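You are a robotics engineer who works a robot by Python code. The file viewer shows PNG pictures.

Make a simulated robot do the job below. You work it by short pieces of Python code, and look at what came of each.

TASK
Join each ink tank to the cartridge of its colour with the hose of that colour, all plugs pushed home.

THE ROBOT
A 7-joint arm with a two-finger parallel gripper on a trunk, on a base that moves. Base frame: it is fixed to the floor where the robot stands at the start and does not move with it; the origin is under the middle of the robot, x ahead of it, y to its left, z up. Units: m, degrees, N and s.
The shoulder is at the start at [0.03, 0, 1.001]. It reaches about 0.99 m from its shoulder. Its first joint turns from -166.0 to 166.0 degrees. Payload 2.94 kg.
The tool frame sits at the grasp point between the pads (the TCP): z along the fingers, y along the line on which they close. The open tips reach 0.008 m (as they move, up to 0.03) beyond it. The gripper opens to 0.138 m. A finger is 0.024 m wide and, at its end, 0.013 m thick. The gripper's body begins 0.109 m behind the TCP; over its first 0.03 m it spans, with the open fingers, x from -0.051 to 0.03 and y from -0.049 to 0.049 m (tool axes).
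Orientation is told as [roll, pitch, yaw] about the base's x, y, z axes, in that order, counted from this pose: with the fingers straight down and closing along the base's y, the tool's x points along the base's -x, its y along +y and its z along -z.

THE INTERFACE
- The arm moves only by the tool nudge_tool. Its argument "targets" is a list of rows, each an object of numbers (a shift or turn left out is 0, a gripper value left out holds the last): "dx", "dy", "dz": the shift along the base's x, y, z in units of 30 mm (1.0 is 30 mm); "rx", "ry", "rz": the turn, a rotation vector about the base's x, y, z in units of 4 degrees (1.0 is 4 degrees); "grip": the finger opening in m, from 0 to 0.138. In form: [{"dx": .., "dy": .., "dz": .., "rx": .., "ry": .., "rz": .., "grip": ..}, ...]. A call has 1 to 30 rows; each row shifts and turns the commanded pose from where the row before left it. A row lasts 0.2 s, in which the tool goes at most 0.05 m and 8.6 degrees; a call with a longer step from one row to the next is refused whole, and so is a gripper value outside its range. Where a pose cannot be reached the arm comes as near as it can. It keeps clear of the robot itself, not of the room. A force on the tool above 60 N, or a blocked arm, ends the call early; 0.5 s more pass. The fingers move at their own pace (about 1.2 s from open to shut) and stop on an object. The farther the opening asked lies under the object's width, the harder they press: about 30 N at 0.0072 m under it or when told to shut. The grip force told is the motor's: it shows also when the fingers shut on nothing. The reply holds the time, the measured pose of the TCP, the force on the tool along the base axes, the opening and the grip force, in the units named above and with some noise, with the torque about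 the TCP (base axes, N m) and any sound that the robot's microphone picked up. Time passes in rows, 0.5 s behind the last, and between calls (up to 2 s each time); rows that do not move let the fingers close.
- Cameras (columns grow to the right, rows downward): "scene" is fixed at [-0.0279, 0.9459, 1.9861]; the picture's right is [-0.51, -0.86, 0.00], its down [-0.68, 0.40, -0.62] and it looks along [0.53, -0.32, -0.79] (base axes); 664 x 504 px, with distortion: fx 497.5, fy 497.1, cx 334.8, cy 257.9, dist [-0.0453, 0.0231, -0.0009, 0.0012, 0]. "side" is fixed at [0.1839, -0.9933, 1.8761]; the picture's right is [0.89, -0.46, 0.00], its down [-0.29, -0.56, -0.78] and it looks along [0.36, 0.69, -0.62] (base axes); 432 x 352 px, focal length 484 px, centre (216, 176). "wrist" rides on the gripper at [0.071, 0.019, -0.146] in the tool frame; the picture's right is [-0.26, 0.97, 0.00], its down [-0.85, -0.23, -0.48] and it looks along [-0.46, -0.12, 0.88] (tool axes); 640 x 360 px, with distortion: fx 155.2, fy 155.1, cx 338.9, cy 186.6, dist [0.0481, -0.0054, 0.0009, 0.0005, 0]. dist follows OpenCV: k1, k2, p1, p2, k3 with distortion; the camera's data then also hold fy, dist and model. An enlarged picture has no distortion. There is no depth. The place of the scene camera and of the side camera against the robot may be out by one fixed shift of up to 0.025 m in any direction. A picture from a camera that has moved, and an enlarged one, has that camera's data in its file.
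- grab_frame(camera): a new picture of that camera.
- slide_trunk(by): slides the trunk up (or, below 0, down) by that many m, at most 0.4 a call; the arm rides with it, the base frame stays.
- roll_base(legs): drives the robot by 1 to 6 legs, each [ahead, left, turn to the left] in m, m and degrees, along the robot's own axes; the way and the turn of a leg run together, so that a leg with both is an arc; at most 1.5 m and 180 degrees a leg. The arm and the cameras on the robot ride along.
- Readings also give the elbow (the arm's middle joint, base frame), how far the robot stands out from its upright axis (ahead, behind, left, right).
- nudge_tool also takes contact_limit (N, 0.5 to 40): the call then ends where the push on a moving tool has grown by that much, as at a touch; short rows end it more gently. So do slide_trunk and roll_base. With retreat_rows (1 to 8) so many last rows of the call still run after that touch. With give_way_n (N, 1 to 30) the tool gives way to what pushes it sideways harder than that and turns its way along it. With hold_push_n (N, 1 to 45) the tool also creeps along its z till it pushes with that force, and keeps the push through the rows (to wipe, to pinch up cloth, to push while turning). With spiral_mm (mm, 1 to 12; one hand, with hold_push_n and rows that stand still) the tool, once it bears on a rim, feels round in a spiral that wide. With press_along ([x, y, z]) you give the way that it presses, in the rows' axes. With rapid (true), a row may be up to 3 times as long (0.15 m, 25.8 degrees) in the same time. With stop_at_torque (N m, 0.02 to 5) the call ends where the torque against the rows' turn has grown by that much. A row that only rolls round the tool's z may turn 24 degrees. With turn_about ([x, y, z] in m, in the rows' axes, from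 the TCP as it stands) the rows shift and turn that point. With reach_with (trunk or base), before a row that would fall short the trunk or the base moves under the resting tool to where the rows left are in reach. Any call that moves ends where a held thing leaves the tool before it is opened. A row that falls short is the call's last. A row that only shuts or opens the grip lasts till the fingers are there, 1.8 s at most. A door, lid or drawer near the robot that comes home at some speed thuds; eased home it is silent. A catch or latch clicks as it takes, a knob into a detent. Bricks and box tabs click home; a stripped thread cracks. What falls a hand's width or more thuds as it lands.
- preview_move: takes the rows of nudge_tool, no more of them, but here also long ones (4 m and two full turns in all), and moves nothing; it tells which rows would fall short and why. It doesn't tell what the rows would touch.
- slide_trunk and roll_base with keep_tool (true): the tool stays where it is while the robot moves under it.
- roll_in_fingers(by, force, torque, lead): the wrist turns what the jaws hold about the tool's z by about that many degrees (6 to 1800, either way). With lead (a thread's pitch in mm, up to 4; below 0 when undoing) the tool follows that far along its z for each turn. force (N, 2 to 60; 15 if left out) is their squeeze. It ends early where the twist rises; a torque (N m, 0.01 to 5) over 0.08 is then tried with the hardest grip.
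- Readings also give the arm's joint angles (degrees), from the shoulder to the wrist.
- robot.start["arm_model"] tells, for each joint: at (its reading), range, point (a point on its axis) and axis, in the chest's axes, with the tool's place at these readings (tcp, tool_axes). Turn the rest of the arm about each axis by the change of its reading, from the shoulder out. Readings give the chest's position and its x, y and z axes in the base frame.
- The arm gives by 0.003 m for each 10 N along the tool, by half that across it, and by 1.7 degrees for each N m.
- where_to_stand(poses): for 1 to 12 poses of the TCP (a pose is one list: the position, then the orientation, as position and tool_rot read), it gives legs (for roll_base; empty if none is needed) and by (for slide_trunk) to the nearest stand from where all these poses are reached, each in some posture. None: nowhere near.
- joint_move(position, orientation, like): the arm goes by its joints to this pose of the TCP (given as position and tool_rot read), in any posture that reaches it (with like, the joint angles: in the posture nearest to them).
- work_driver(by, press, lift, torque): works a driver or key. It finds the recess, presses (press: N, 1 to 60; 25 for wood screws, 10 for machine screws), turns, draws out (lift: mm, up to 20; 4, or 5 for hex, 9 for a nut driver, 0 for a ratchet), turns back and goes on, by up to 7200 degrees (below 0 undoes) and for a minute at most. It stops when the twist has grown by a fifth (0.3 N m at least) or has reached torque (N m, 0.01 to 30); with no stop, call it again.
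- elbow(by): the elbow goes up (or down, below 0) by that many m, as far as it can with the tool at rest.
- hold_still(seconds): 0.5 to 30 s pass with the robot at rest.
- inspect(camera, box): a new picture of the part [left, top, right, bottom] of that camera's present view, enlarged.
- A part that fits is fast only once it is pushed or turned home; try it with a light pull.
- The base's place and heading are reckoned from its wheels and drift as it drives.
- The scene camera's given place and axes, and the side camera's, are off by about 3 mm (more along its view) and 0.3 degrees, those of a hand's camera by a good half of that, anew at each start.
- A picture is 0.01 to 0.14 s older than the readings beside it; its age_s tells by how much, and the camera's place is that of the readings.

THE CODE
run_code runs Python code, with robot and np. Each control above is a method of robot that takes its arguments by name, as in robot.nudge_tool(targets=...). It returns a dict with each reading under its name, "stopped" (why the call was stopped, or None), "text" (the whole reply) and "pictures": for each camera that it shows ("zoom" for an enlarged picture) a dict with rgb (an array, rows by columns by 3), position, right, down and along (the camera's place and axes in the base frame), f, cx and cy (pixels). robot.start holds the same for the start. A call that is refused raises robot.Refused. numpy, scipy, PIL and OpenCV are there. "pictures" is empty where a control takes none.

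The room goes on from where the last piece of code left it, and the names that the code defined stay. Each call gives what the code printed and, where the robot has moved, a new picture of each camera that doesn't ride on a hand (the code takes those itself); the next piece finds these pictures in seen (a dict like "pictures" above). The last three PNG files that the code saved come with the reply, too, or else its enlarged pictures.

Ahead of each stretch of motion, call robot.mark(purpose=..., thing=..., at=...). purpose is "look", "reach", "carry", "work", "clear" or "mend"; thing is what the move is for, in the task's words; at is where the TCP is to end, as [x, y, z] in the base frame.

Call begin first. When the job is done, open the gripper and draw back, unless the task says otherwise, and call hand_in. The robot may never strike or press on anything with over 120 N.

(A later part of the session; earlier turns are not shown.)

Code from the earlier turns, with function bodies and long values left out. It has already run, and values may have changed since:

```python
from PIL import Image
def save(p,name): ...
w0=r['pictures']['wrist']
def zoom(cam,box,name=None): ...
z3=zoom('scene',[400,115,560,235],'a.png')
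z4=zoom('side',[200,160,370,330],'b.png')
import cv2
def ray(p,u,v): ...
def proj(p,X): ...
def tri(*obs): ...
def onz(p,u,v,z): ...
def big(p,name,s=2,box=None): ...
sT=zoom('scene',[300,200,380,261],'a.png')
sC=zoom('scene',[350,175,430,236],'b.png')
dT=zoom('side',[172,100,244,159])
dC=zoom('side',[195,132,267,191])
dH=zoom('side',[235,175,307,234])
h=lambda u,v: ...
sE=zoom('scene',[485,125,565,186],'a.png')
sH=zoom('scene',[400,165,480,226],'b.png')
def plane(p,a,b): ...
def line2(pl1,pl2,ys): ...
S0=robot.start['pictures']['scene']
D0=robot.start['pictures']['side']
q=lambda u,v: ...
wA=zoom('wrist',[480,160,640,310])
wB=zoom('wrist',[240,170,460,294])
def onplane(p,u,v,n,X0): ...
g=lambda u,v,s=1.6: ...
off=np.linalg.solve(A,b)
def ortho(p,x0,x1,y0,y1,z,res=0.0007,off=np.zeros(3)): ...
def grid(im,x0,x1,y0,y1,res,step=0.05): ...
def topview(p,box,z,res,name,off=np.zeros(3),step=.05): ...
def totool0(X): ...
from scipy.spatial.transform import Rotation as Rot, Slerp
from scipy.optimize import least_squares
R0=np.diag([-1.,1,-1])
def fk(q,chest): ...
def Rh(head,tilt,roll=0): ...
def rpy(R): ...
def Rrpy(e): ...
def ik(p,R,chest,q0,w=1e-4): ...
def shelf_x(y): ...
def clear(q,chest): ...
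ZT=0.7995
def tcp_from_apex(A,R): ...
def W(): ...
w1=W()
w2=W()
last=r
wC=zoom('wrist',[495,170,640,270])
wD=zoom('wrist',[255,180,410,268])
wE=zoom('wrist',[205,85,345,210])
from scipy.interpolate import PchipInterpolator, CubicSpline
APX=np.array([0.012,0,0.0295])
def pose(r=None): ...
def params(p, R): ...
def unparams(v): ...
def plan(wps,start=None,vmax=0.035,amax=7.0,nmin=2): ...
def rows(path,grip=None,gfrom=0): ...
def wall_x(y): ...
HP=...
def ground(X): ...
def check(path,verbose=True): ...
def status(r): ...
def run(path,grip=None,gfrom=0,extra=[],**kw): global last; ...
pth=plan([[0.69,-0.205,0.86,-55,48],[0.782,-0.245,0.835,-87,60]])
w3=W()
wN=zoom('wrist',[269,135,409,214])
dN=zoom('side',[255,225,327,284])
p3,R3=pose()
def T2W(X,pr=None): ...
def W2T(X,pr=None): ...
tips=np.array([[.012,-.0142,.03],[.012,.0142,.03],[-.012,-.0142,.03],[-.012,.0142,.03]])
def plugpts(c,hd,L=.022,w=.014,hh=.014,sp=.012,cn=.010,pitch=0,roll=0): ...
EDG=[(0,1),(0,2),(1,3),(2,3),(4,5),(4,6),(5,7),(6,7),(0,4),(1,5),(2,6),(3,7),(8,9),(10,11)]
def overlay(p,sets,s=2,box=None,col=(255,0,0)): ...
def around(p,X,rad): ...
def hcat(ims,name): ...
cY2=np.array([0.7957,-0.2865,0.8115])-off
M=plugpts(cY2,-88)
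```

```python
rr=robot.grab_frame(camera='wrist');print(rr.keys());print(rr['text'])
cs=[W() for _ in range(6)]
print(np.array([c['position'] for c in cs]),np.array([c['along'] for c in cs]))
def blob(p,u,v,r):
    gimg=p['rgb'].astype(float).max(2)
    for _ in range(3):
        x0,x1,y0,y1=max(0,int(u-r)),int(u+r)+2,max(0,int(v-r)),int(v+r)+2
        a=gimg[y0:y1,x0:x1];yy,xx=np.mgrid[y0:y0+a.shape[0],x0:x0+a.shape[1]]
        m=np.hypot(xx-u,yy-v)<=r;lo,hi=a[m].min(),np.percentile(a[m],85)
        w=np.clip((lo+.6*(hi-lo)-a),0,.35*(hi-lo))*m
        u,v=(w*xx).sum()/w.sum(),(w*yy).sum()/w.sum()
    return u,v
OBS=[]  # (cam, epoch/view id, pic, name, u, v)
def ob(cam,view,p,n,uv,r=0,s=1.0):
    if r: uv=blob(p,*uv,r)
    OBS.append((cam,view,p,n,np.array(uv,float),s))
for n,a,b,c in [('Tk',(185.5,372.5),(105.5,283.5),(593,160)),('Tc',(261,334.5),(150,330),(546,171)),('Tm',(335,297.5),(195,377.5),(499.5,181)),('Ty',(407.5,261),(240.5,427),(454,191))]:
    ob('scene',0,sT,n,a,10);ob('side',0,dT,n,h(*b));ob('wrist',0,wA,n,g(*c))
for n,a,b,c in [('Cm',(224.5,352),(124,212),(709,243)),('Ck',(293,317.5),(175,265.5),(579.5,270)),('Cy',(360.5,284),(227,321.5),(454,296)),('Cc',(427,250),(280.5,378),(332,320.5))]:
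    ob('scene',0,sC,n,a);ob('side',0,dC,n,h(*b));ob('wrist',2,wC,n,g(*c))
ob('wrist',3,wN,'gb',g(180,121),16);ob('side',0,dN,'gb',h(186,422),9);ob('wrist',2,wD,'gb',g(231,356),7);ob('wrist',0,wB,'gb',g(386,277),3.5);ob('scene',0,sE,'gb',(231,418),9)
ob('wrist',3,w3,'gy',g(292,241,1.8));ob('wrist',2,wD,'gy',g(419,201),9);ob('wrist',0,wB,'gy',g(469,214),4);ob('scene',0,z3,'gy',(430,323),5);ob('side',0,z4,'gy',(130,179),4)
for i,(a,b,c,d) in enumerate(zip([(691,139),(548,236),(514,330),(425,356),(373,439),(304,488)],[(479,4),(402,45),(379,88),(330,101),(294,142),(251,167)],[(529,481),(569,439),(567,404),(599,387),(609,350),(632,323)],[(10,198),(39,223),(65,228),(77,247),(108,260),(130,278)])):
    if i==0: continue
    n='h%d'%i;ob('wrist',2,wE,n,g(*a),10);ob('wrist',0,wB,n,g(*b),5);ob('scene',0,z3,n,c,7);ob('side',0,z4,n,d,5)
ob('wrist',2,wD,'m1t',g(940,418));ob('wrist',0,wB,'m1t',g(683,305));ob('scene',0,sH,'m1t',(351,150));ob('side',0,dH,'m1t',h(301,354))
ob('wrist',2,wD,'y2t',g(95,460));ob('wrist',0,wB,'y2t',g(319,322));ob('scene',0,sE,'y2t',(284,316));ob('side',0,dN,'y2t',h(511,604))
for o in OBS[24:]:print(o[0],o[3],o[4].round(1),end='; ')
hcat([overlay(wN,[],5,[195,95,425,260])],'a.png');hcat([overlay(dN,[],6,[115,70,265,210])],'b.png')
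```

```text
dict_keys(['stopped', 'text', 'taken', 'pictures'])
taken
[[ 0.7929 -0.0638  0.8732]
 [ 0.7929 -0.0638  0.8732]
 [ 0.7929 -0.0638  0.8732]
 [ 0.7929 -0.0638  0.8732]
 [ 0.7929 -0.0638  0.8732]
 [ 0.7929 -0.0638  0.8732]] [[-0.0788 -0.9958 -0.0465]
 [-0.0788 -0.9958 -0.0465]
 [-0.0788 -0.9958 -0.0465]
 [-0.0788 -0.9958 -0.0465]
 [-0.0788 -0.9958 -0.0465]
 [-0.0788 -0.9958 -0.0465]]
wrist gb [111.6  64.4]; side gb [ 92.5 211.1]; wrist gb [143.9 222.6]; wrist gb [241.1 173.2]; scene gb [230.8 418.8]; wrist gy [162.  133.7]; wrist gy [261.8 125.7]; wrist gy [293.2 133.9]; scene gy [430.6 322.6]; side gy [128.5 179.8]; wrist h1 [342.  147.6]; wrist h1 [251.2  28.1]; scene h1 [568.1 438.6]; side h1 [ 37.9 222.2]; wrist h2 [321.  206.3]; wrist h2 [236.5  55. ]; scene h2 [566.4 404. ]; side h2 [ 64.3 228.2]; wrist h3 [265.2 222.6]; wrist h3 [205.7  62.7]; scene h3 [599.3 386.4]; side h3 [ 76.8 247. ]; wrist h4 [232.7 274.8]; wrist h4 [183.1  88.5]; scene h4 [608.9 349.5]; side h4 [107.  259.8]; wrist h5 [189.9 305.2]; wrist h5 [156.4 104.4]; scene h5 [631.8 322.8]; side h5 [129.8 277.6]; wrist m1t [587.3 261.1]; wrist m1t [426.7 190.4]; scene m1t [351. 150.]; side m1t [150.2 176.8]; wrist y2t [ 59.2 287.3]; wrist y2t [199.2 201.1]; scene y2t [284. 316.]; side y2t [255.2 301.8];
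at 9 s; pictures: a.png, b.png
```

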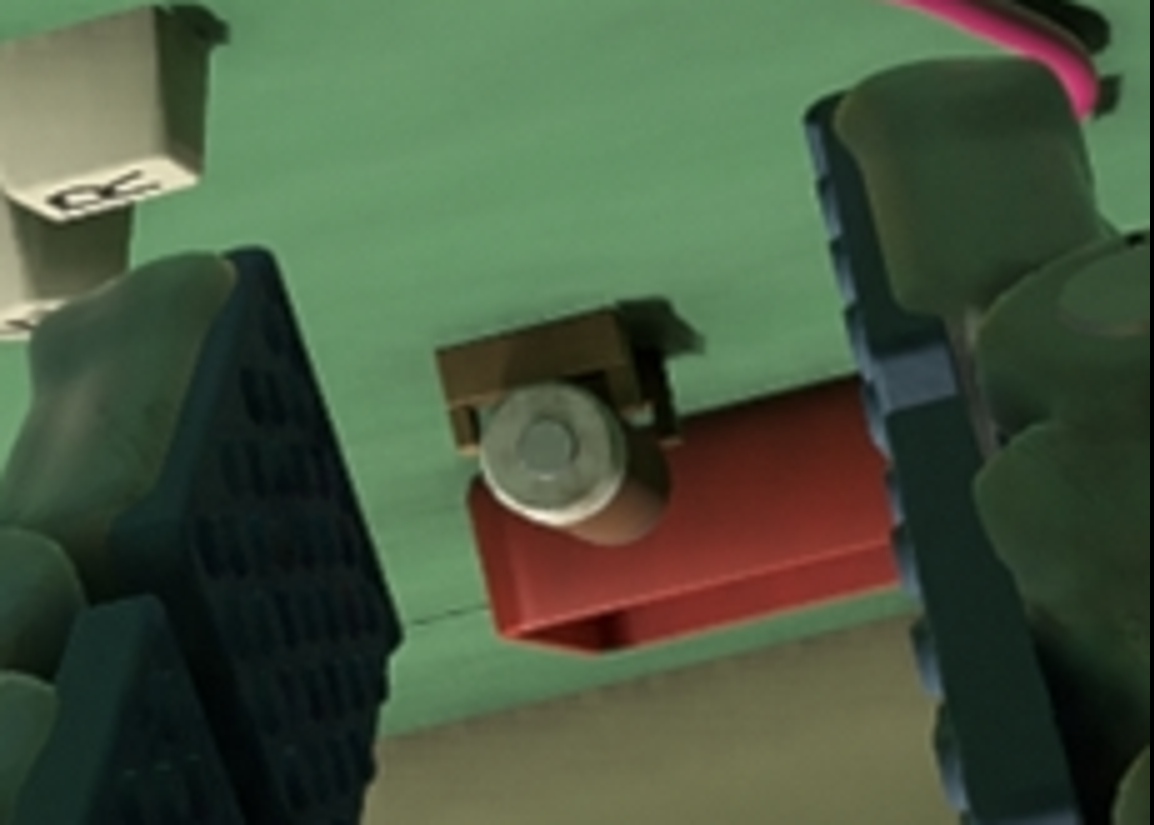

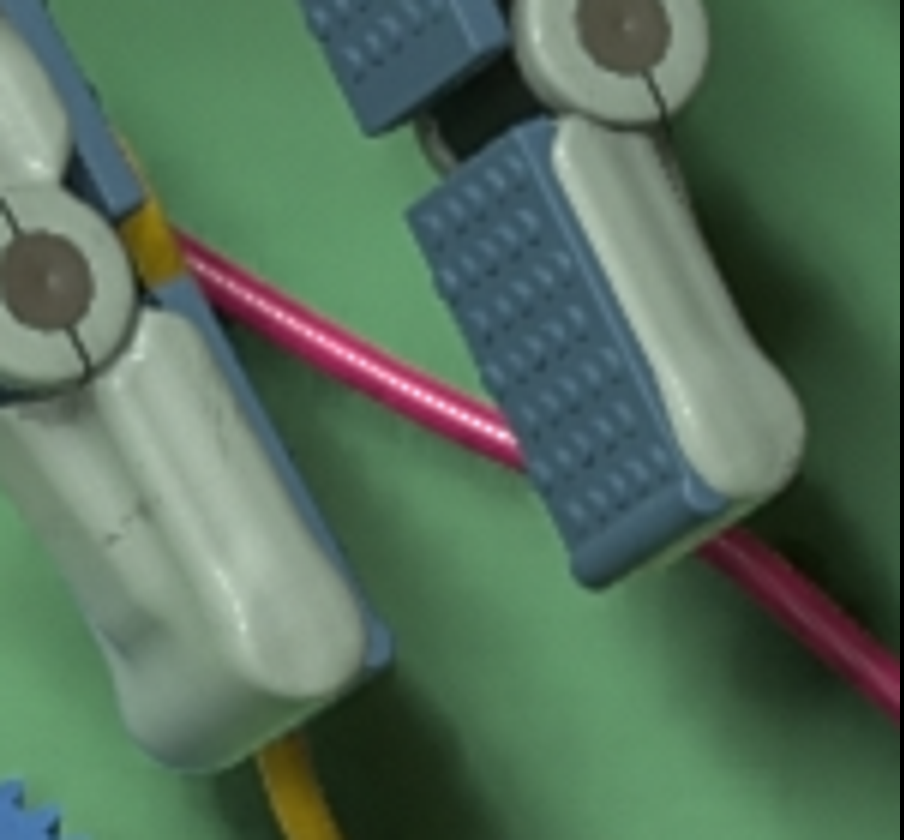

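```python
def camR(p):
    M=np.stack([p['right'],p['down'],p['along']],1);U,_,Vt=np.linalg.svd(M);return U@Vt
PAIRS=[(pose(robot.start),w0),((np.array([0.5964,-0.0773,1.108]),Rrpy([.1,-.1,0])),w1),((np.array([0.5973,-0.0769,0.9189]),Rrpy([.1,-.1,-.1])),w2),(pose(),w3)]
def mount():
    global Ct,CR
    ts=np.array([R.T@(w['position']-p) for (p,R),w in PAIRS]);Ct=ts.mean(0)
    CR=Rot.from_matrix([R.T@camR(w) for (p,R),w in PAIRS]).mean().as_matrix();return ts
print(mount(),Ct,CR.T)
def toolpose(w):
    R=camR(w)@CR.T;return np.array(w['position'])-R@Ct,R
cr=lambda u,v,s,o:((u+.5)/s-.5+o[0],(v+.5)/s-.5+o[1])
FOBS=[] # cam, view, pic, wristpic, width, sx, sy, uv
for sx,sy,uv in[(1,-1,(276,250)),(-1,-1,(404,642)),(1,1,(802,112))]:FOBS.append(('wrist',3,wN,w3,.0284,sx,sy,np.array(cr(*uv,5,(195,95)))))
for sx,sy,uv in[(1,1,(577,586)),(-1,1,(697,505)),(-1,-1,(398,657))]:FOBS.append(('side',3,dN,w3,.0284,sx,sy,np.array(cr(*uv,6,(115,70)))))
EPOCH={0:0}
def corr(p,cam,c,view=None):
    R=camR(p);o=np.array(p['position'],float)
    if cam=='wrist':
        k=c['wrist'];o=o+R@k[:3]*1e-3;R=R@Rot.from_rotvec(np.radians(k[3:])).as_matrix()
        if view is not None and ('v',view) in c:
            k=c[('v',view)];o=o+k[:3]*1e-3;R=Rot.from_rotvec(np.radians(k[3:])).as_matrix()@R
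        if view in EPOCH:
            k=c[('e',EPOCH[view])];Q=Rot.from_euler('z',k[2],degrees=True).as_matrix();o=Q@o+np.r_[k[:2],0]*1e-3;R=Q@R
    else:
        k=c[cam];o=o+(k[:3]+c['shift'])*1e-3;R=R@Rot.from_rotvec(np.radians(k[3:])).as_matrix()
    d=dict(p);d.update(position=o,right=R[:,0],down=R[:,1],along=R[:,2]);return d
def BA(verbose=True):
    global CAL,PT
    sig={'wrist':[2,2,2,.2,.2,.2],'scene':[4,4,4,.3,.3,.3],'side':[4,4,4,.3,.3,.3],'shift':[15]*3,('e',0):[4,4,.3],'tip':[.5,1.,.5]}
    for v in set(o[1] for o in OBS if o[0]=='wrist'):sig[('v',v)]=[.2,.2,.2,.03,.03,.03]
    names=sorted(set(o[3] for o in OBS))
    X0={n:tri(*[(o[2],*o[4]) for o in OBS if o[3]==n])[0] for n in names}
    keys=list(sig);sg=np.concatenate([sig[k] for k in keys])
    def unpack(x):
        c={};i=0
        for k in keys:c[k]=x[i:i+len(sig[k])]*np.array(sig[k]);i+=len(sig[k])
        return c,{n:X0[n]+x[i+3*j:i+3*j+3]*1e-3 for j,n in enumerate(names)}
    def f(x):
        c,X=unpack(x);res=[];cache={}
        def pj(cam,view,p,Y):
            k=(id(p),view)
            if k not in cache:cache[k]=corr(p,cam,c,view)
            return proj(cache[k],Y)
        for cam,view,p,n,uv,s in OBS:res.append((pj(cam,view,p,X[n])-uv)/(.6*s))
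        for cam,view,p,w,wd,sx,sy,uv in FOBS:
            t=c['tip']*1e-3;Y=T2W([sx*(.012+t[0]),sy*(wd/2+t[2]),.0295+t[1]],toolpose(w))[0]
            res.append((pj(cam,None,p,Y)-uv)/.8)
        return np.r_[np.concatenate(res),x[:len(sg)]]
    s=least_squares(f,np.zeros(len(sg)+3*len(names)),loss='soft_l1',f_scale=2,max_nfev=25)
    CAL,PT=unpack(s.x);cov=np.sqrt(np.diag(np.linalg.inv(s.jac.T@s.jac)))
    if verbose:
        for k in keys:print(k,CAL[k].round(2))
        for j,n in enumerate(names):print(n,PT[n],cov[len(sg)+3*j:][:3].round(2))
        e=s.fun[:2*(len(OBS)+len(FOBS))].reshape(-1,2);print('rms',e.std(),'big',[((OBS+FOBS)[i][0],(OBS+FOBS)[i][1],i,e[i].round(1)) for i in np.where(np.abs(e).max(1)>2)[0]])
BA()
```

```text
[[ 0.0687  0.0187 -0.1467]
 [ 0.0695  0.0184 -0.1469]
 [ 0.0703  0.0184 -0.1465]
 [ 0.0698  0.0196 -0.1449]] [ 0.0696  0.0188 -0.1462] [[-0.261   0.9653  0.0014]
 [-0.8494 -0.2289 -0.4756]
 [-0.4588 -0.1254  0.8797]]
wrist [ 1.13 -3.65 -0.61 -0.06  0.2   0.01]
scene [-5.49  7.11  1.12 -0.24 -0.1   0.05]
side [ 4.2  -6.2  -0.72 -0.06 -0.17 -0.11]
shift [-12.28   5.97   5.56]
('e', 0) [-3.32 -1.67  0.02]
tip [-0.04 -0.02  0.15]
('v', 0) [-0.01 -0.    0.04 -0.   -0.01  0.  ]
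('v', 2) [ 0.21 -0.02 -0.1   0.01 -0.01  0.  ]
('v', 3) [-0.07  0.11  0.21 -0.02  0.   -0.01]
Cc [0.7985 0.2125 0.8477] [0.9  0.86 1.17]
Ck [0.7955 0.277  0.8479] [0.99 0.99 1.3 ]
Cm [0.7941 0.3093 0.8479] [1.03 1.06 1.36]
Cy [0.797  0.2448 0.8478] [0.95 0.92 1.24]
Tc [0.7867 0.479  0.8479] [1.36 1.36 1.8 ]
Tk [0.7852 0.5113 0.848 ] [1.41 1.43 1.87]
Tm [0.7881 0.4466 0.8478] [1.31 1.29 1.73]
Ty [0.7895 0.4142 0.8477] [1.25 1.23 1.65]
gb [ 0.7428 -0.2268  0.812 ] [0.26 0.54 0.57]
gy [ 0.6975 -0.1454  0.8137] [0.47 0.45 0.71]
h1 [ 0.5491 -0.153   0.8082] [0.52 0.56 1.06]
h2 [ 0.5768 -0.1789  0.8081] [0.53 0.6  1.03]
h3 [ 0.5774 -0.2156  0.8079] [0.54 0.65 1.01]
h4 [ 0.6035 -0.253   0.8077] [0.55 0.69 0.96]
h5 [ 0.6162 -0.2921  0.8076] [0.56 0.73 0.94]
m1t [0.8453 0.0015 0.804 ] [0.7  0.6  0.88]
y2t [ 0.7865 -0.3029  0.8027] [0.41 0.67 0.76]
rms 0.6028119808538052 big [('side', 3, np.int64(67), array([ 0.6, -3.3]))]
at 9 s; pictures: none, as the robot has not moved
```

```python
HUE={'y':(26,9),'m':(166,12),'c':(97,9)}
def mask(p,col):
    hsv=cv2.cvtColor(cv2.GaussianBlur(p['rgb'],(3,3),.6),cv2.COLOR_RGB2HSV).astype(int)
    if col=='k': return ((hsv[...,2]<60)&(hsv[...,1]<110)).astype('uint8')
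    hc,hw=HUE[col];dh=np.abs((hsv[...,0]-hc+90)%180-90)
    return ((dh<=hw)&(hsv[...,1]>140)&(hsv[...,2]>30)).astype('uint8')
ANG=np.radians(np.arange(0,360,10));DIRS=np.stack([np.cos(ANG),np.sin(ANG)],1)
def silh(p,col,c):
    m=mask(p,col);sc=p['f']/((np.array(c)-p['position'])@p['along']);k=max(3,int(sc*.0062))|1
    ker=cv2.getStructuringElement(cv2.MORPH_ELLIPSE,(k,k))
    u=proj(p,c);yy,xx=np.mgrid[:m.shape[0],:m.shape[1]];m=m*(np.hypot(xx-u[0],yy-u[1])<sc*.03).astype('uint8')
    cs,_=cv2.findContours(m,cv2.RETR_EXTERNAL,cv2.CHAIN_APPROX_NONE);mf=np.zeros_like(m);cv2.drawContours(mf,cs,-1,1,-1)
    o=cv2.morphologyEx(mf,cv2.MORPH_OPEN,ker)
    n,lab,st,cen=cv2.connectedComponentsWithStats(o);i=1+np.argmax(st[1:,4])
    o=cv2.dilate((lab==i).astype('uint8'),np.ones((3,3),'uint8'),iterations=max(1,int(sc*.0007)))*mf
    pts=np.argwhere(o)[:,::-1]
    return (pts@DIRS.T).max(0)+.3
DIM=[.022,.012,.012,.0015]
def supp(p,c,hd,dim,pitch=0,roll=0):
    L,w,hh,r=dim;X=plugpts(c,hd,L-2*r,w-2*r,hh-2*r,pitch=pitch,roll=roll)[:8];uv=proj(p,X)
    sc=p['f']/((X-p['position'])@p['along'])
    return (uv@DIRS.T+(r*sc)[:,None]).max(0)
C=lambda p,cam:corr(p,cam,CAL)
views=[C(wN,'wrist'),C(dN,'side'),C(wD,'wrist'),C(sE,'scene')]
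c0=np.array([.786,-.279,.803]);S=[silh(p,'y',c0) for p in views]
def f(x):
    sh=x[8:].reshape(-1,2)
    return np.concatenate([supp(p,c0+x[:3]*1e-3,x[3],x[4:8]*1e-3)+DIRS@d-s for p,s,d in zip(views,S,sh)]+[x[8:]*.3])
s=least_squares(f,np.r_[0,0,0,-88,22,12,13,1.5,np.zeros(8)],loss='cauchy',f_scale=.7);print(s.x);print(s.fun[:144].reshape(4,-1).round(1))
M=plugpts(c0+s.x[:3]*1e-3,s.x[3],*s.x[4:7]*1e-3,sp=.013)
hcat([overlay(p,[(M,EDG)],3.6,around(p,c0,50)) for p in views],'a.png')
```

```text
[ -0.3166  -0.1445   1.0828 -89.6323  23.9557  13.3251  13.7748   2.3653   0.2758   0.42     0.1898  -0.1751   0.3232  -0.8724  -2.2292   1.089 ]
[[ 1.   0.4  0.  -0.2 -0.2 -0.2 -0.2 -0.5 -0.2  0.5  0.3  0.2  0.3  0.6  0.5 -0.7 -0.3  2.1  8.3 13.7 18.8 23.5 27.4 30.4 32.3 33.2 32.8 32.7 31.2
  28.5 24.8 20.3 15.4 10.3  5.1  0.8]
 [-0.7 -1.5 -0.2  1.2  2.8  3.7  1.1 -0.3 -0.3 -0.2 -0.2 -0.2 -0.1 -0.1 -0.2  0.1 -0.1 -0.4 -0.6 -0.9 -0.3  0.4  0.9  1.   0.4 -1.  -0.6 -0.2 -0.3
  -0.3 -0.2  0.1 -0.1  0.1 -0.1 -0.5]
 [ 4.2  2.  -0.1 -0.1  0.  -0.  -0.2 -0.3 -0.4 -0.1 -0.1 -0.   0.  -0.1 -0.4 -0.2  0.5  0.7 -0.1 -0.8 -1.4 -0.4  0.5  0.4  0.1 -0.1 -0.4 -0.  -0.3
  -0.4 -0.4 -0.3 -0.3  0.1  2.1  4.1]
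 [ 0.1 -0.4 -0.6  0.2  0.1 -0.  -0.3  0.2  1.2  2.4  3.4  4.   4.4  5.1  8.4 11.3 11.   8.9  6.7  3.4  0.2 -0.  -0.1 -0.  -0.2  0.   0.2  0.4  0.1
  -0.   0.   0.   1.3  0.8  0.4  0.2]]
at 9 s; pictures: a.png
```

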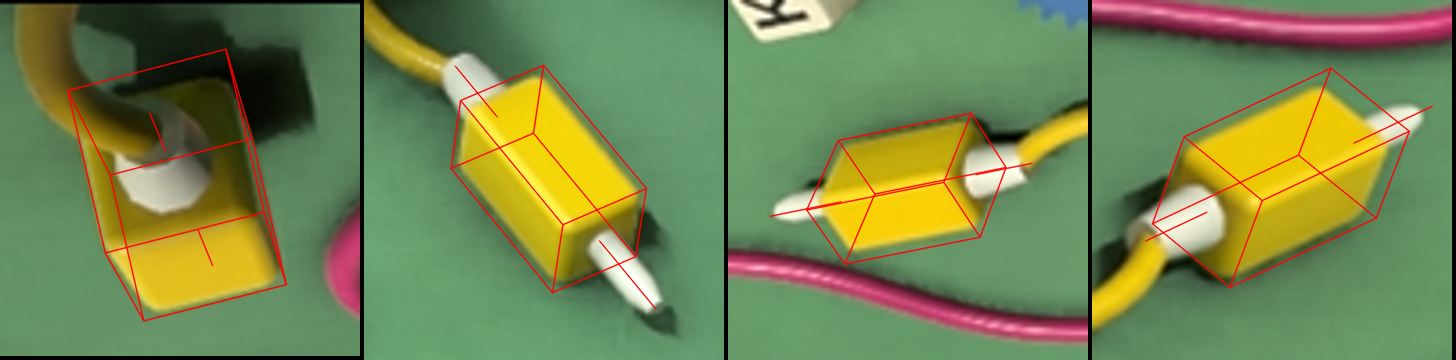

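```python
ZT=0.797
wcur=w3
def pose(r=None):
    if r is not None: return np.array(r['position'],float),Rrpy(r['tool_rot'])
    return toolpose(wcur)
def status(r):
    p,R=pose();q=np.array(r['joint angles']);ch=np.array(r['chest position'])
    print('t',r['t'],'stopped',r['stopped'],'| apex',params(p,R).round(4),'| F',r['force'],'T',r['torque'],'w',r['width'],'gf',r['grip_force'])
    print('   q',q,'chest',ch,'shelf clr %.3f'%clear(q,ch))
    std=['t','position','tool_rot','force','torque','width','grip_force','joint angles','elbow','trunk travel left (down, up)','robot x, y, heading','stands out','chest position','chest axes',"joints allow a turn about the tool's z of"]
    for l in r['text'].split('\n'):
        if l.split(':')[0] not in std: print('   >>',l)
def after(r):
    global last,wcur
    last=r;wcur=W();PAIRS.append((pose(r),wcur));status(r)
def run(path,grip=None,gfrom=0,extra=[],**kw):
    rs=rows(path,grip,gfrom)+extra
    for k in range(0,len(rs),30):
        r=robot.nudge_tool(targets=rs[k:k+30],**kw)
        if r['stopped']:break
    after(r);e=params(*pose())-params(*path[-1]);print('   err mm',(e[:3]*1000).round(1),'deg',e[3:].round(2))
    return r
def grip(w,**kw):
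    after(robot.nudge_tool(targets=[{'grip':w}],**kw))
def zoomat(cam,X,wpx=None):
    base={'scene':S0,'side':D0}[cam];u=proj(C(base,cam),X)
    wpx=wpx or {'scene':80,'side':64}[cam];Wd,Hd={'scene':(664,504),'side':(432,352)}[cam];hp=wpx*Hd/Wd
    l=int(np.clip(u[0]-wpx/2,0,Wd-wpx));t=int(np.clip(u[1]-hp/2,0,Hd-hp))
    return zoom(cam,[l,t,l+wpx,t+round(hp)])
def wzoom(): return zoom('wrist',[283,132,393,194])
print(params(*pose()))
tgt=[0.7857,-0.2725,ZT+.0022,-89.5,52]
pth=plan([[0.7855,-0.266,0.814,-89,55],tgt],vmax=0.014);check(pth,False)
run(pth,0.024)
a=wzoom();b=zoomat('side',tgt[:3]);big(a,'a.png',1.6);big(b,'b.png')
```

```text
[  0.7826  -0.2453   0.8345 -87.3187  59.7703   0.0091]
rows 5 ikerr 0.000 shelf 0.032 wall 0.081 ground 0.025 q end [ -5.  38. -16.  73. -45.  70.  99.]
t 10.6 stopped None | apex [  0.7861  -0.2727   0.798  -89.2167  52.2641   0.0514] | F [0.0, 1.1, 1.6] T [0.0, 0.0, -0.03] w 0.0241 gf 0.1
   q [ -6.   37.3 -16.3  73.4 -45.3  69.6  99. ] chest [0.1714 0.0011 0.8114] shelf clr 0.034
   err mm [ 0.4 -0.2 -1.2] deg [0.28 0.26 0.05]
at 11 s; pictures: scene, side, a.png, b.png
```

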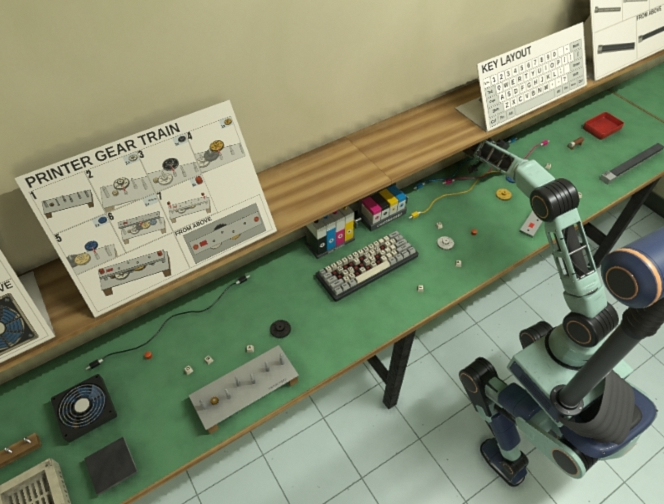

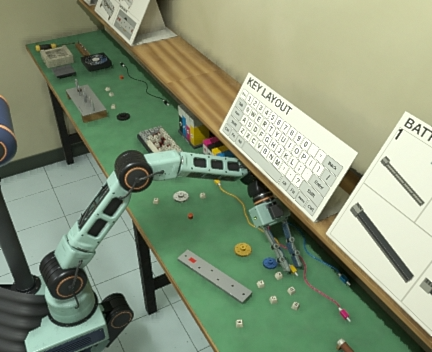

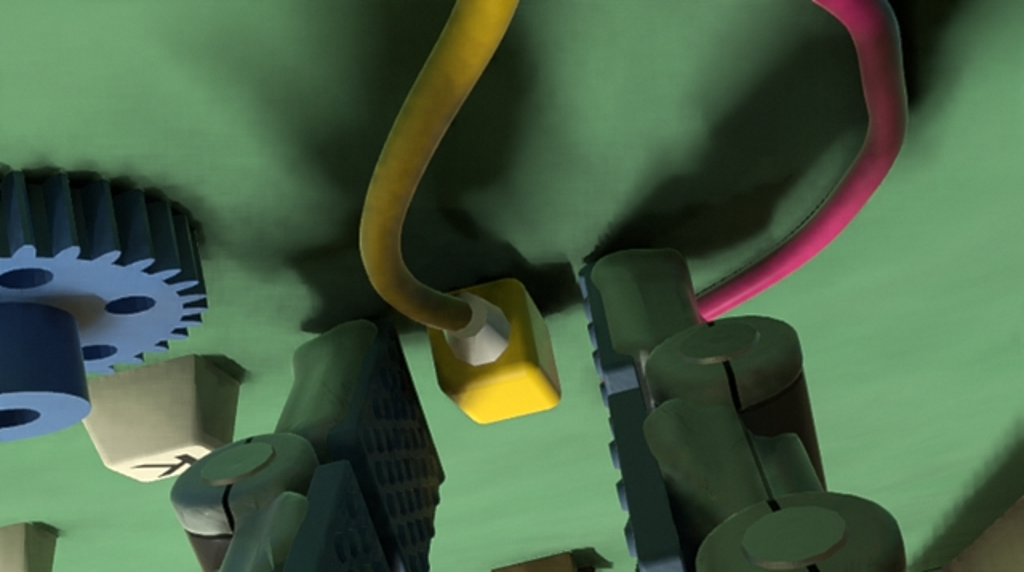

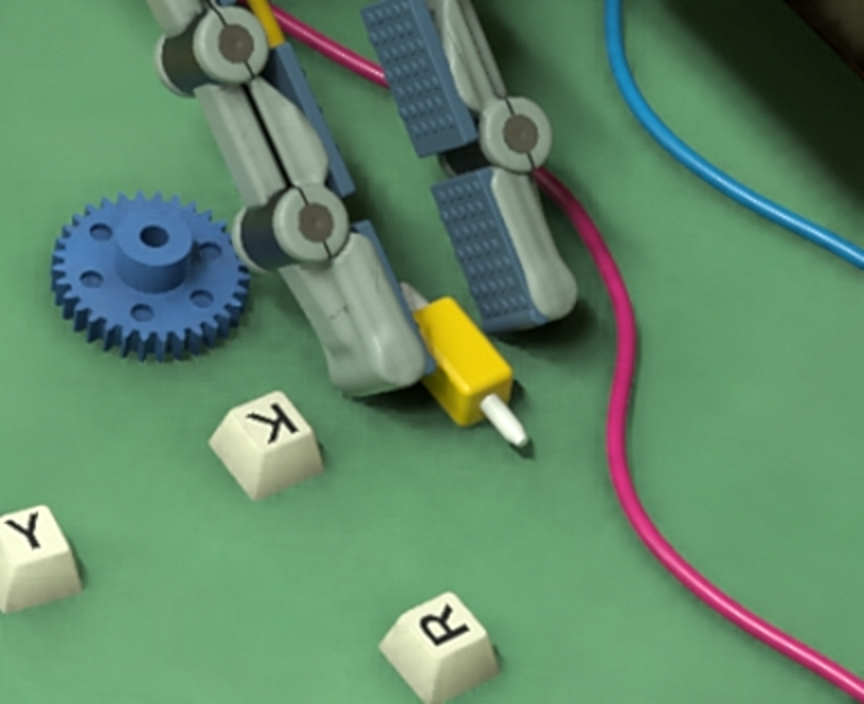

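```python
wO=a;dO=b
after(robot.nudge_tool(targets=[{'dz':0.001/0.03,'grip':0.0},{'grip':0.0},{'grip':0.0}]))
wG=wzoom();dG2=zoomat('side',tgt[:3]);big(wG,'a.png',1.6);big(dG2,'b.png')
```

```text
t 11.5 stopped None | apex [  0.7866  -0.2731   0.7969 -89.277   52.1782  -0.0588] | F [-0.6, 0.3, 0.8] T [0.0, 0.0, 0.0] w 0.0131 gf 30.0
   q [ -5.9  37.3 -16.3  73.4 -45.4  69.5  98.9] chest [0.1715 0.001  0.8114] shelf clr 0.034
   >> mean force: [-0.3, 0.14, 0.62]
at 11 s; pictures: scene, side, a.png, b.png
```

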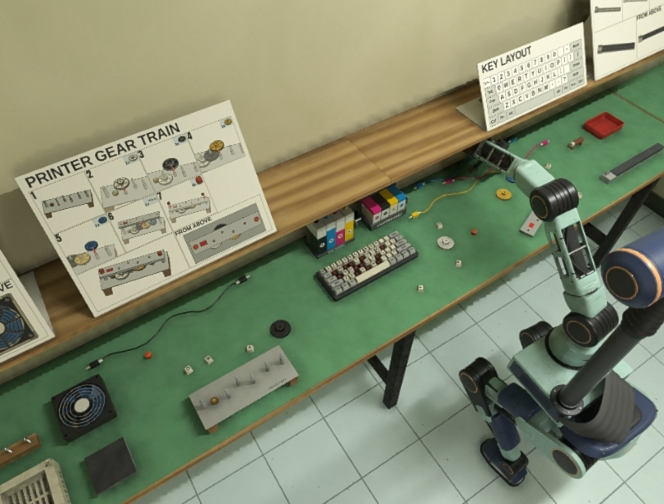

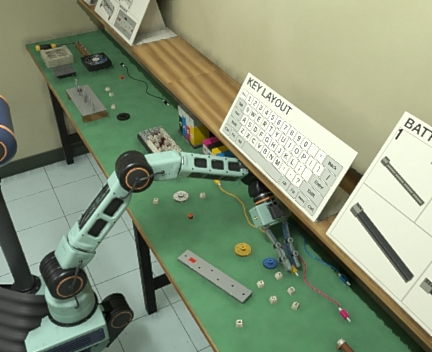

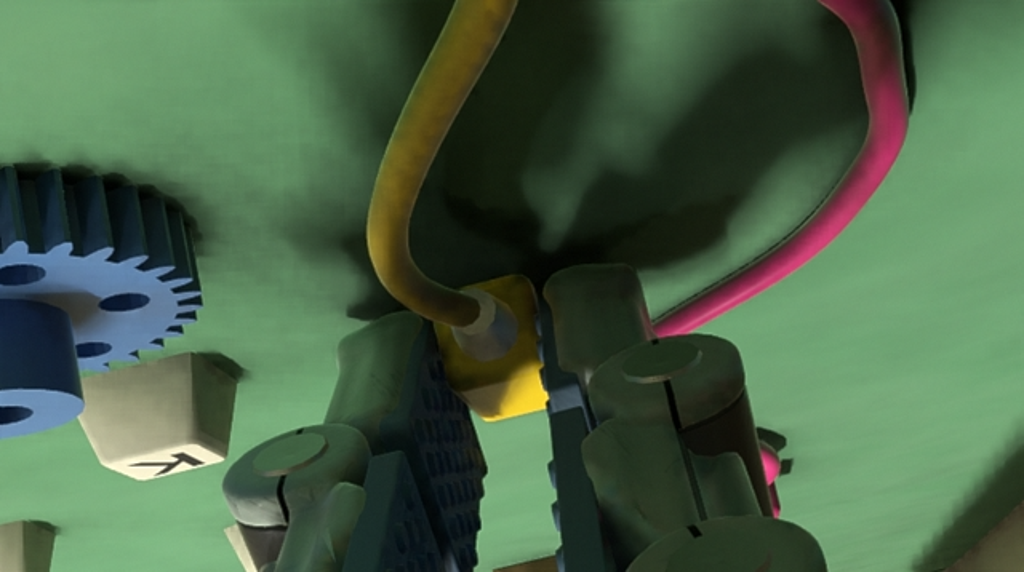

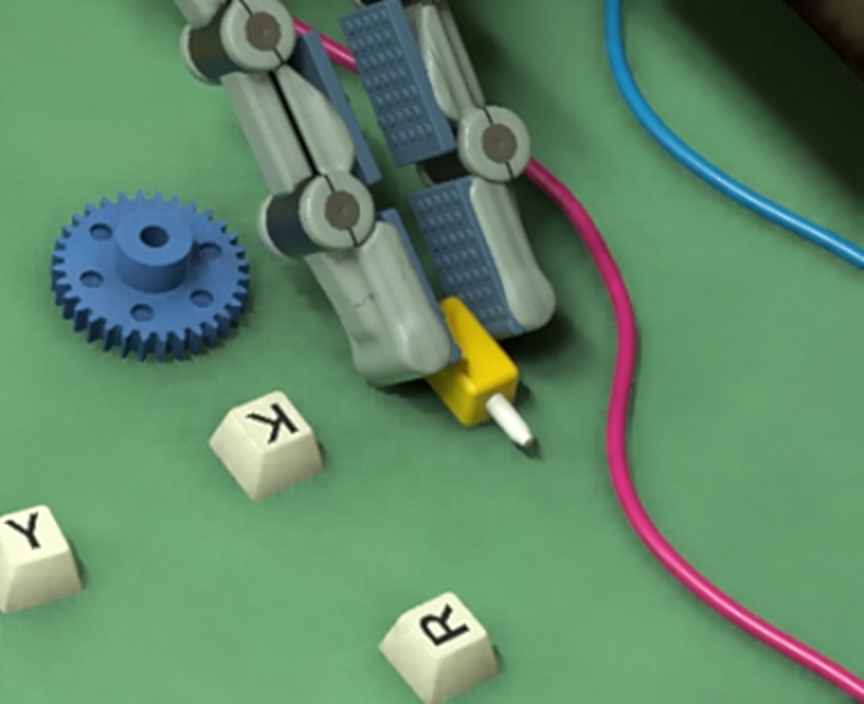

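```python
print(mount().std(0),Ct)
def avgpose(ps,w=None):
    return np.average([p[0] for p in ps],0,w),Rot.from_matrix([p[1] for p in ps]).mean(w).as_matrix()
def meas(i=-1): return avgpose([PAIRS[i][0],toolpose(PAIRS[i][1])])
m2=meas(-2);CMD=avgpose([meas(),(m2[0]+[0,0,.001],m2[1])])
def pose(r=None):
    if r is not None: return np.array(r['position'],float),Rrpy(r['tool_rot'])
    return CMD
def after(r,rs=[],gain=None):
    global last,wcur,CMD
    last=r;wcur=W();PAIRS.append((pose(r),wcur));p,R=CMD
    for o in rs:
        p=p+np.array([o.get(k,0) for k in('dx','dy','dz')])*.03
        R=Rot.from_rotvec(np.radians([4*o.get(k,0) for k in('rx','ry','rz')])).as_matrix()@R
    m=meas();e=params(*m)-params(p,R)
    if gain is None: gain=1 if r['stopped'] else (0.2 if np.linalg.norm(r['force'])<2.5 else 0)
    CMD=avgpose([(p,R),m],[1-gain+1e-9,gain+1e-9]);status(r);print('   meas-cmd mm',(e[:3]*1000).round(1),'deg',e[3:].round(2))
def nudge(rs,gain=None,**kw):
    r=robot.nudge_tool(targets=rs,**kw);after(r,rs,gain);return r
def run(path,grip=None,gfrom=0,extra=[],**kw):
    rs=rows(path,grip,gfrom)+extra
    for k in range(0,len(rs),30):
        r=nudge(rs[k:k+30],**kw)
        if r['stopped']:break
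    return r
def mark(purpose,thing,v): robot.mark(purpose=purpose,thing=thing,at=unparams(v)[0].round(4).tolist())
print(params(*CMD))
tgt=[0.849,-0.289,0.7995,-80,53]
pth=plan([[0.792,-0.275,0.816,-88,57],[0.838,-0.287,0.816,-81,57],tgt],vmax=0.018);check(pth,False)
mark('carry','yellow hose, far plug: off the magenta hose',tgt)
run(pth)
a=zoom('side',[205,165,365,295]);big(a,'a.png',2.2);big(wcur,'b.png',1.6)
```

```text
[0.001  0.0008 0.0011] [ 0.0701  0.0193 -0.1457]
[  0.7852  -0.2726   0.7995 -89.2683  52.2071  -0.0421]
rows 7 ikerr 0.000 shelf 0.034 wall 0.034 ground 0.025 q end [ -2.  42. -14.  65. -46.  64.  91.]
t 13.3 stopped None | apex [  0.8489  -0.2891   0.7994 -79.9487  53.0099   0.0211] | F [-0.2, -0.9, -0.7] T [0.01, 0.06, -0.01] w 0.0131 gf 29.8
   q [ -2.6  41.9 -14.7  65.7 -46.2  63.1  90.8] chest [0.1715 0.001  0.8114] shelf clr 0.036
   meas-cmd mm [-0.5 -0.7 -0.3] deg [0.26 0.05 0.11]
at 13 s; pictures: scene, side, a.png, b.png
```

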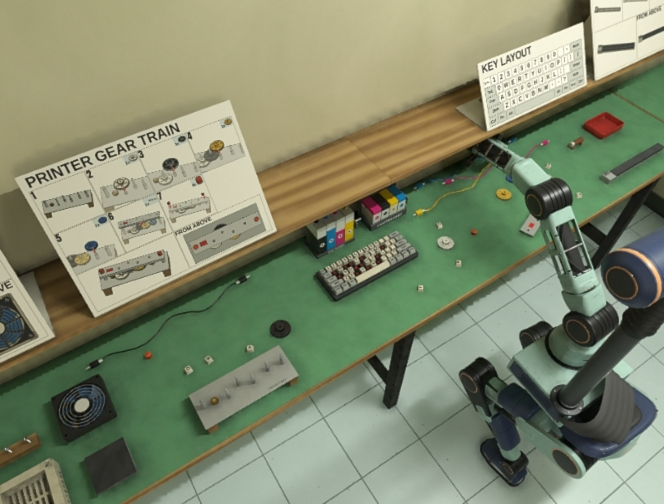

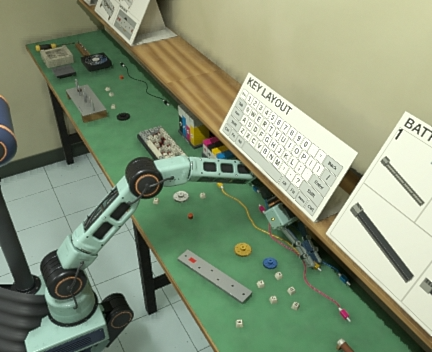

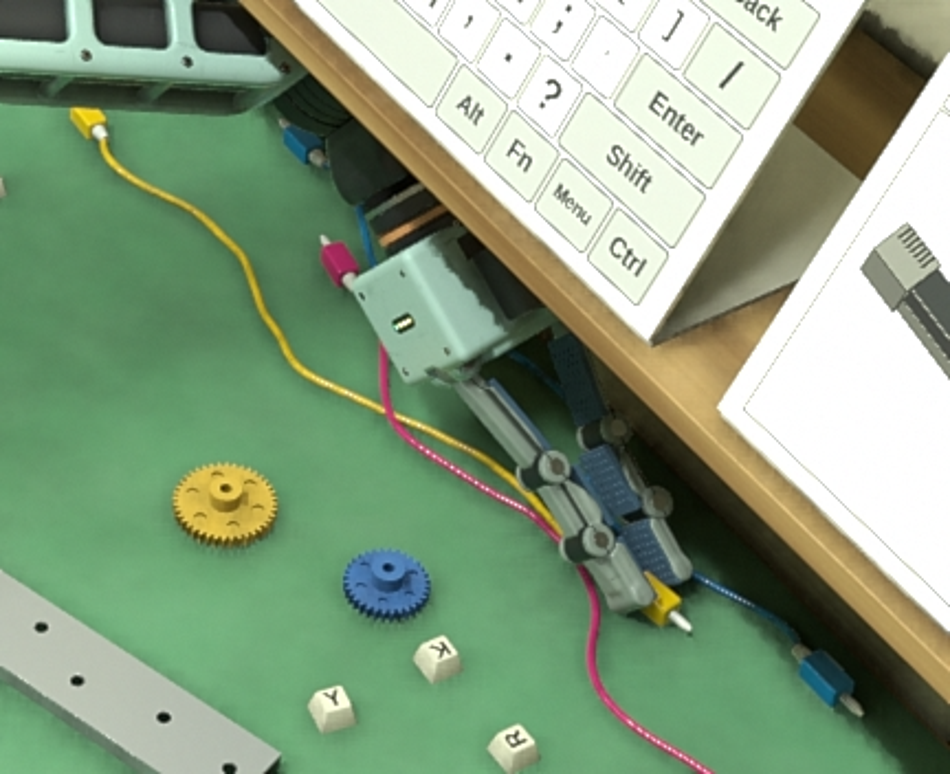

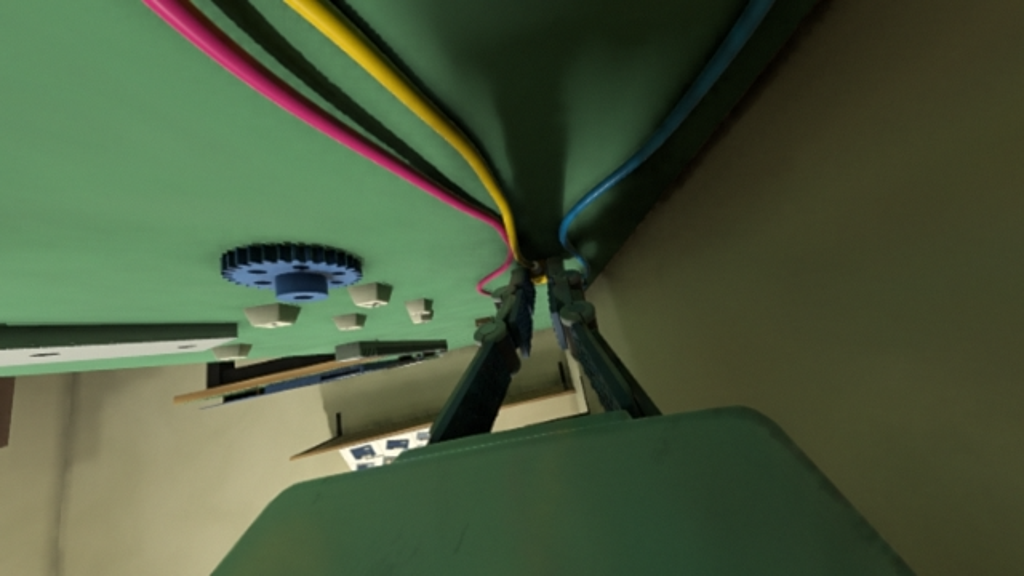

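```python
mark('clear','yellow hose, far plug',[0.845,-0.277,0.828,-76,58])
nudge([{'grip':0.023}])
tgt=[0.838,-0.047,0.824,80,56]
pth=plan([[0.846,-0.278,0.826,-78,57],[0.845,-0.23,0.85,-45,60],[0.84,-0.12,0.85,35,60],tgt]);check(pth,True)
mark('reach','magenta hose, near plug',[0.84,-0.03,0.802,80,52])
run(pth)
a=wzoom();b=zoomat('side',[.842,-.02,.804]);c=zoomat('scene',[.842,-.02,.804]);big(a,'a.png',1.6);big(b,'b.png');big(c,'c.png',1.3)
```

```text
t 14.3 stopped None | apex [  0.8489  -0.2892   0.7994 -79.9113  53.0188   0.0374] | F [-0.3, -0.2, 0.5] T [-0.01, 0.02, 0.0] w 0.0231 gf 0.1
   q [ -2.6  42.  -14.7  65.6 -46.2  63.1  90.8] chest [0.1715 0.001  0.8114] shelf clr 0.037
   >> mean force: [-0.08, -0.02, -0.09]
   meas-cmd mm [-0.2 -0.4 -0.2] deg [0.19 0.04 0.08]
0 [  0.849  -0.289   0.799 -79.911  53.019   0.037] [ -2.  42. -15.  65. -46.  63.  91.] ik 0.000 shelf 0.037 wall 0.034 ground 0.025
1 [  0.847  -0.285   0.812 -79.299  54.943   0.018] [ -4.  41. -16.  67. -48.  63.  92.] ik 0.000 shelf 0.033 wall 0.037 ground 0.036
2 [  0.846  -0.272   0.831 -75.811  57.703   0.   ] [ -7.  37. -17.  72. -52.  61.  93.] ik 0.000 shelf 0.028 wall 0.044 ground 0.054
3 [  0.845  -0.26    0.84  -69.174  58.799   0.   ] [ -9.  32. -17.  80. -56.  54.  94.] ik 0.000 shelf 0.025 wall 0.049 ground 0.062
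4 [  0.845  -0.251   0.845 -62.47   59.405   0.   ] [ -9.  28. -17.  87. -60.  48.  94.] ik 0.000 shelf 0.023 wall 0.053 ground 0.065
5 [  0.845  -0.243   0.848 -55.75   59.772   0.   ] [ -9.  24. -17.  93. -65.  41.  94.] ik 0.000 shelf 0.021 wall 0.057 ground 0.067
6 [  0.845  -0.235   0.85  -49.021  59.966   0.   ] [ -9.  20. -18.  98. -69.  34.  94.] ik 0.000 shelf 0.021 wall 0.061 ground 0.068
7 [  0.845  -0.226   0.85  -42.291  60.     -0.   ] [ -8.  17. -18. 102. -73.  26.  94.] ik 0.000 shelf 0.025 wall 0.066 ground 0.068
8 [  0.845  -0.217   0.85  -35.561  60.      0.   ] [ -7.  14. -19. 106. -77.  19.  93.] ik 0.000 shelf 0.034 wall 0.070 ground 0.068
9 [  0.844  -0.208   0.85  -28.83   60.      0.   ] [ -6.  13. -20. 108. -81.  11.  93.] ik 0.000 shelf 0.045 wall 0.075 ground 0.068
10 [  0.844  -0.199   0.85  -22.099  60.      0.   ] [ -4.  11. -21. 110. -90.   3.  96.] ik 0.000 shelf 0.054 wall 0.080 ground 0.068
11 [  0.843  -0.19    0.85  -15.368  60.      0.   ] [ -4.  11. -24. 111. -82.  -6.  84.] ik 0.000 shelf 0.065 wall 0.085 ground 0.068
12 [ 0.843 -0.181  0.85  -8.638 60.     0.   ] [ -2.  11. -24. 111. -87. -14.  84.] ik 0.000 shelf 0.070 wall 0.089 ground 0.068
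13 [ 0.842 -0.172  0.85  -1.907 60.     0.   ] [  1.  12. -25. 110. -91. -23.  83.] ik 0.000 shelf 0.073 wall 0.094 ground 0.068
14 [ 0.842 -0.163  0.85   4.824 60.     0.   ] [  3.  13. -26. 108. -93. -31.  81.] ik 0.000 shelf 0.073 wall 0.095 ground 0.068
15 [ 0.841 -0.153  0.85  11.555 60.     0.   ] [  6.  15. -26. 106. -96. -40.  80.] ik 0.000 shelf 0.070 wall 0.091 ground 0.068
16 [ 0.841 -0.144  0.85  18.285 60.     0.   ] [  8.  18. -26. 102. -98. -48.  78.] ik 0.000 shelf 0.064 wall 0.087 ground 0.068
17 [ 0.841 -0.135  0.85  25.016 60.     0.   ] [  10.   20.  -25.   99. -100.  -56.   77.] ik 0.000 shelf 0.056 wall 0.082 ground 0.068
18 [ 0.84  -0.125  0.85  31.747 60.     0.   ] [  13.   23.  -25.   94. -102.  -63.   75.] ik 0.000 shelf 0.046 wall 0.077 ground 0.068
19 [ 0.84  -0.115  0.85  38.477 59.962  0.   ] [  15.   27.  -24.   89. -103.  -70.   74.] ik 0.000 shelf 0.036 wall 0.072 ground 0.068
20 [ 0.839 -0.104  0.848 45.202 59.694  0.   ] [  16.   30.  -23.   83. -105.  -76.   73.] ik 0.000 shelf 0.027 wall 0.067 ground 0.067
21 [ 0.839 -0.094  0.845 51.916 59.211 -0.   ] [  17.   34.  -22.   77. -107.  -82.   73.] ik 0.000 shelf 0.024 wall 0.062 ground 0.066
22 [ 0.839 -0.083  0.841 58.615 58.566  0.   ] [  18.   38.  -21.   70. -109.  -87.   72.] ik 0.000 shelf 0.026 wall 0.057 ground 0.063
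23 [ 0.839 -0.072  0.836 65.303 57.809  0.   ] [  19.   43.  -20.   63. -111.  -93.   72.] ik 0.000 shelf 0.028 wall 0.053 ground 0.058
24 [ 0.838 -0.061  0.83  71.984 56.992  0.   ] [  19.   47.  -18.   54. -112.  -98.   73.] ik 0.000 shelf 0.030 wall 0.049 ground 0.053
25 [ 0.838 -0.052  0.826 77.328 56.327  0.   ] [  19.   51.  -18.   47. -113. -102.   73.] ik 0.000 shelf 0.031 wall 0.046 ground 0.049
26 [ 0.838 -0.047  0.824 80.    56.     0.   ] [  20.   54.  -17.   42. -113. -105.   74.] ik 0.000 shelf 0.032 wall 0.043 ground 0.047
rows 26 ikerr 0.000 shelf 0.021 wall 0.034 ground 0.025 q end [  20.   54.  -17.   42. -113. -105.   74.]
t 20.0 stopped None | apex [ 0.8379 -0.0473  0.8244 79.9958 55.9922  0.0515] | F [-0.5, -0.4, 1.0] T [-0.02, -0.02, -0.03] w 0.0229 gf 0.1
   q [  22.1   53.2   -9.9   42.1 -118.6 -102.7   75.3] chest [0.1714 0.001  0.8113] shelf clr 0.031
   meas-cmd mm [-0.4 -1.3  1.9] deg [-0.02 -0.04  0.26]
at 20 s; pictures: scene, side, a.png, b.png, c.png
```

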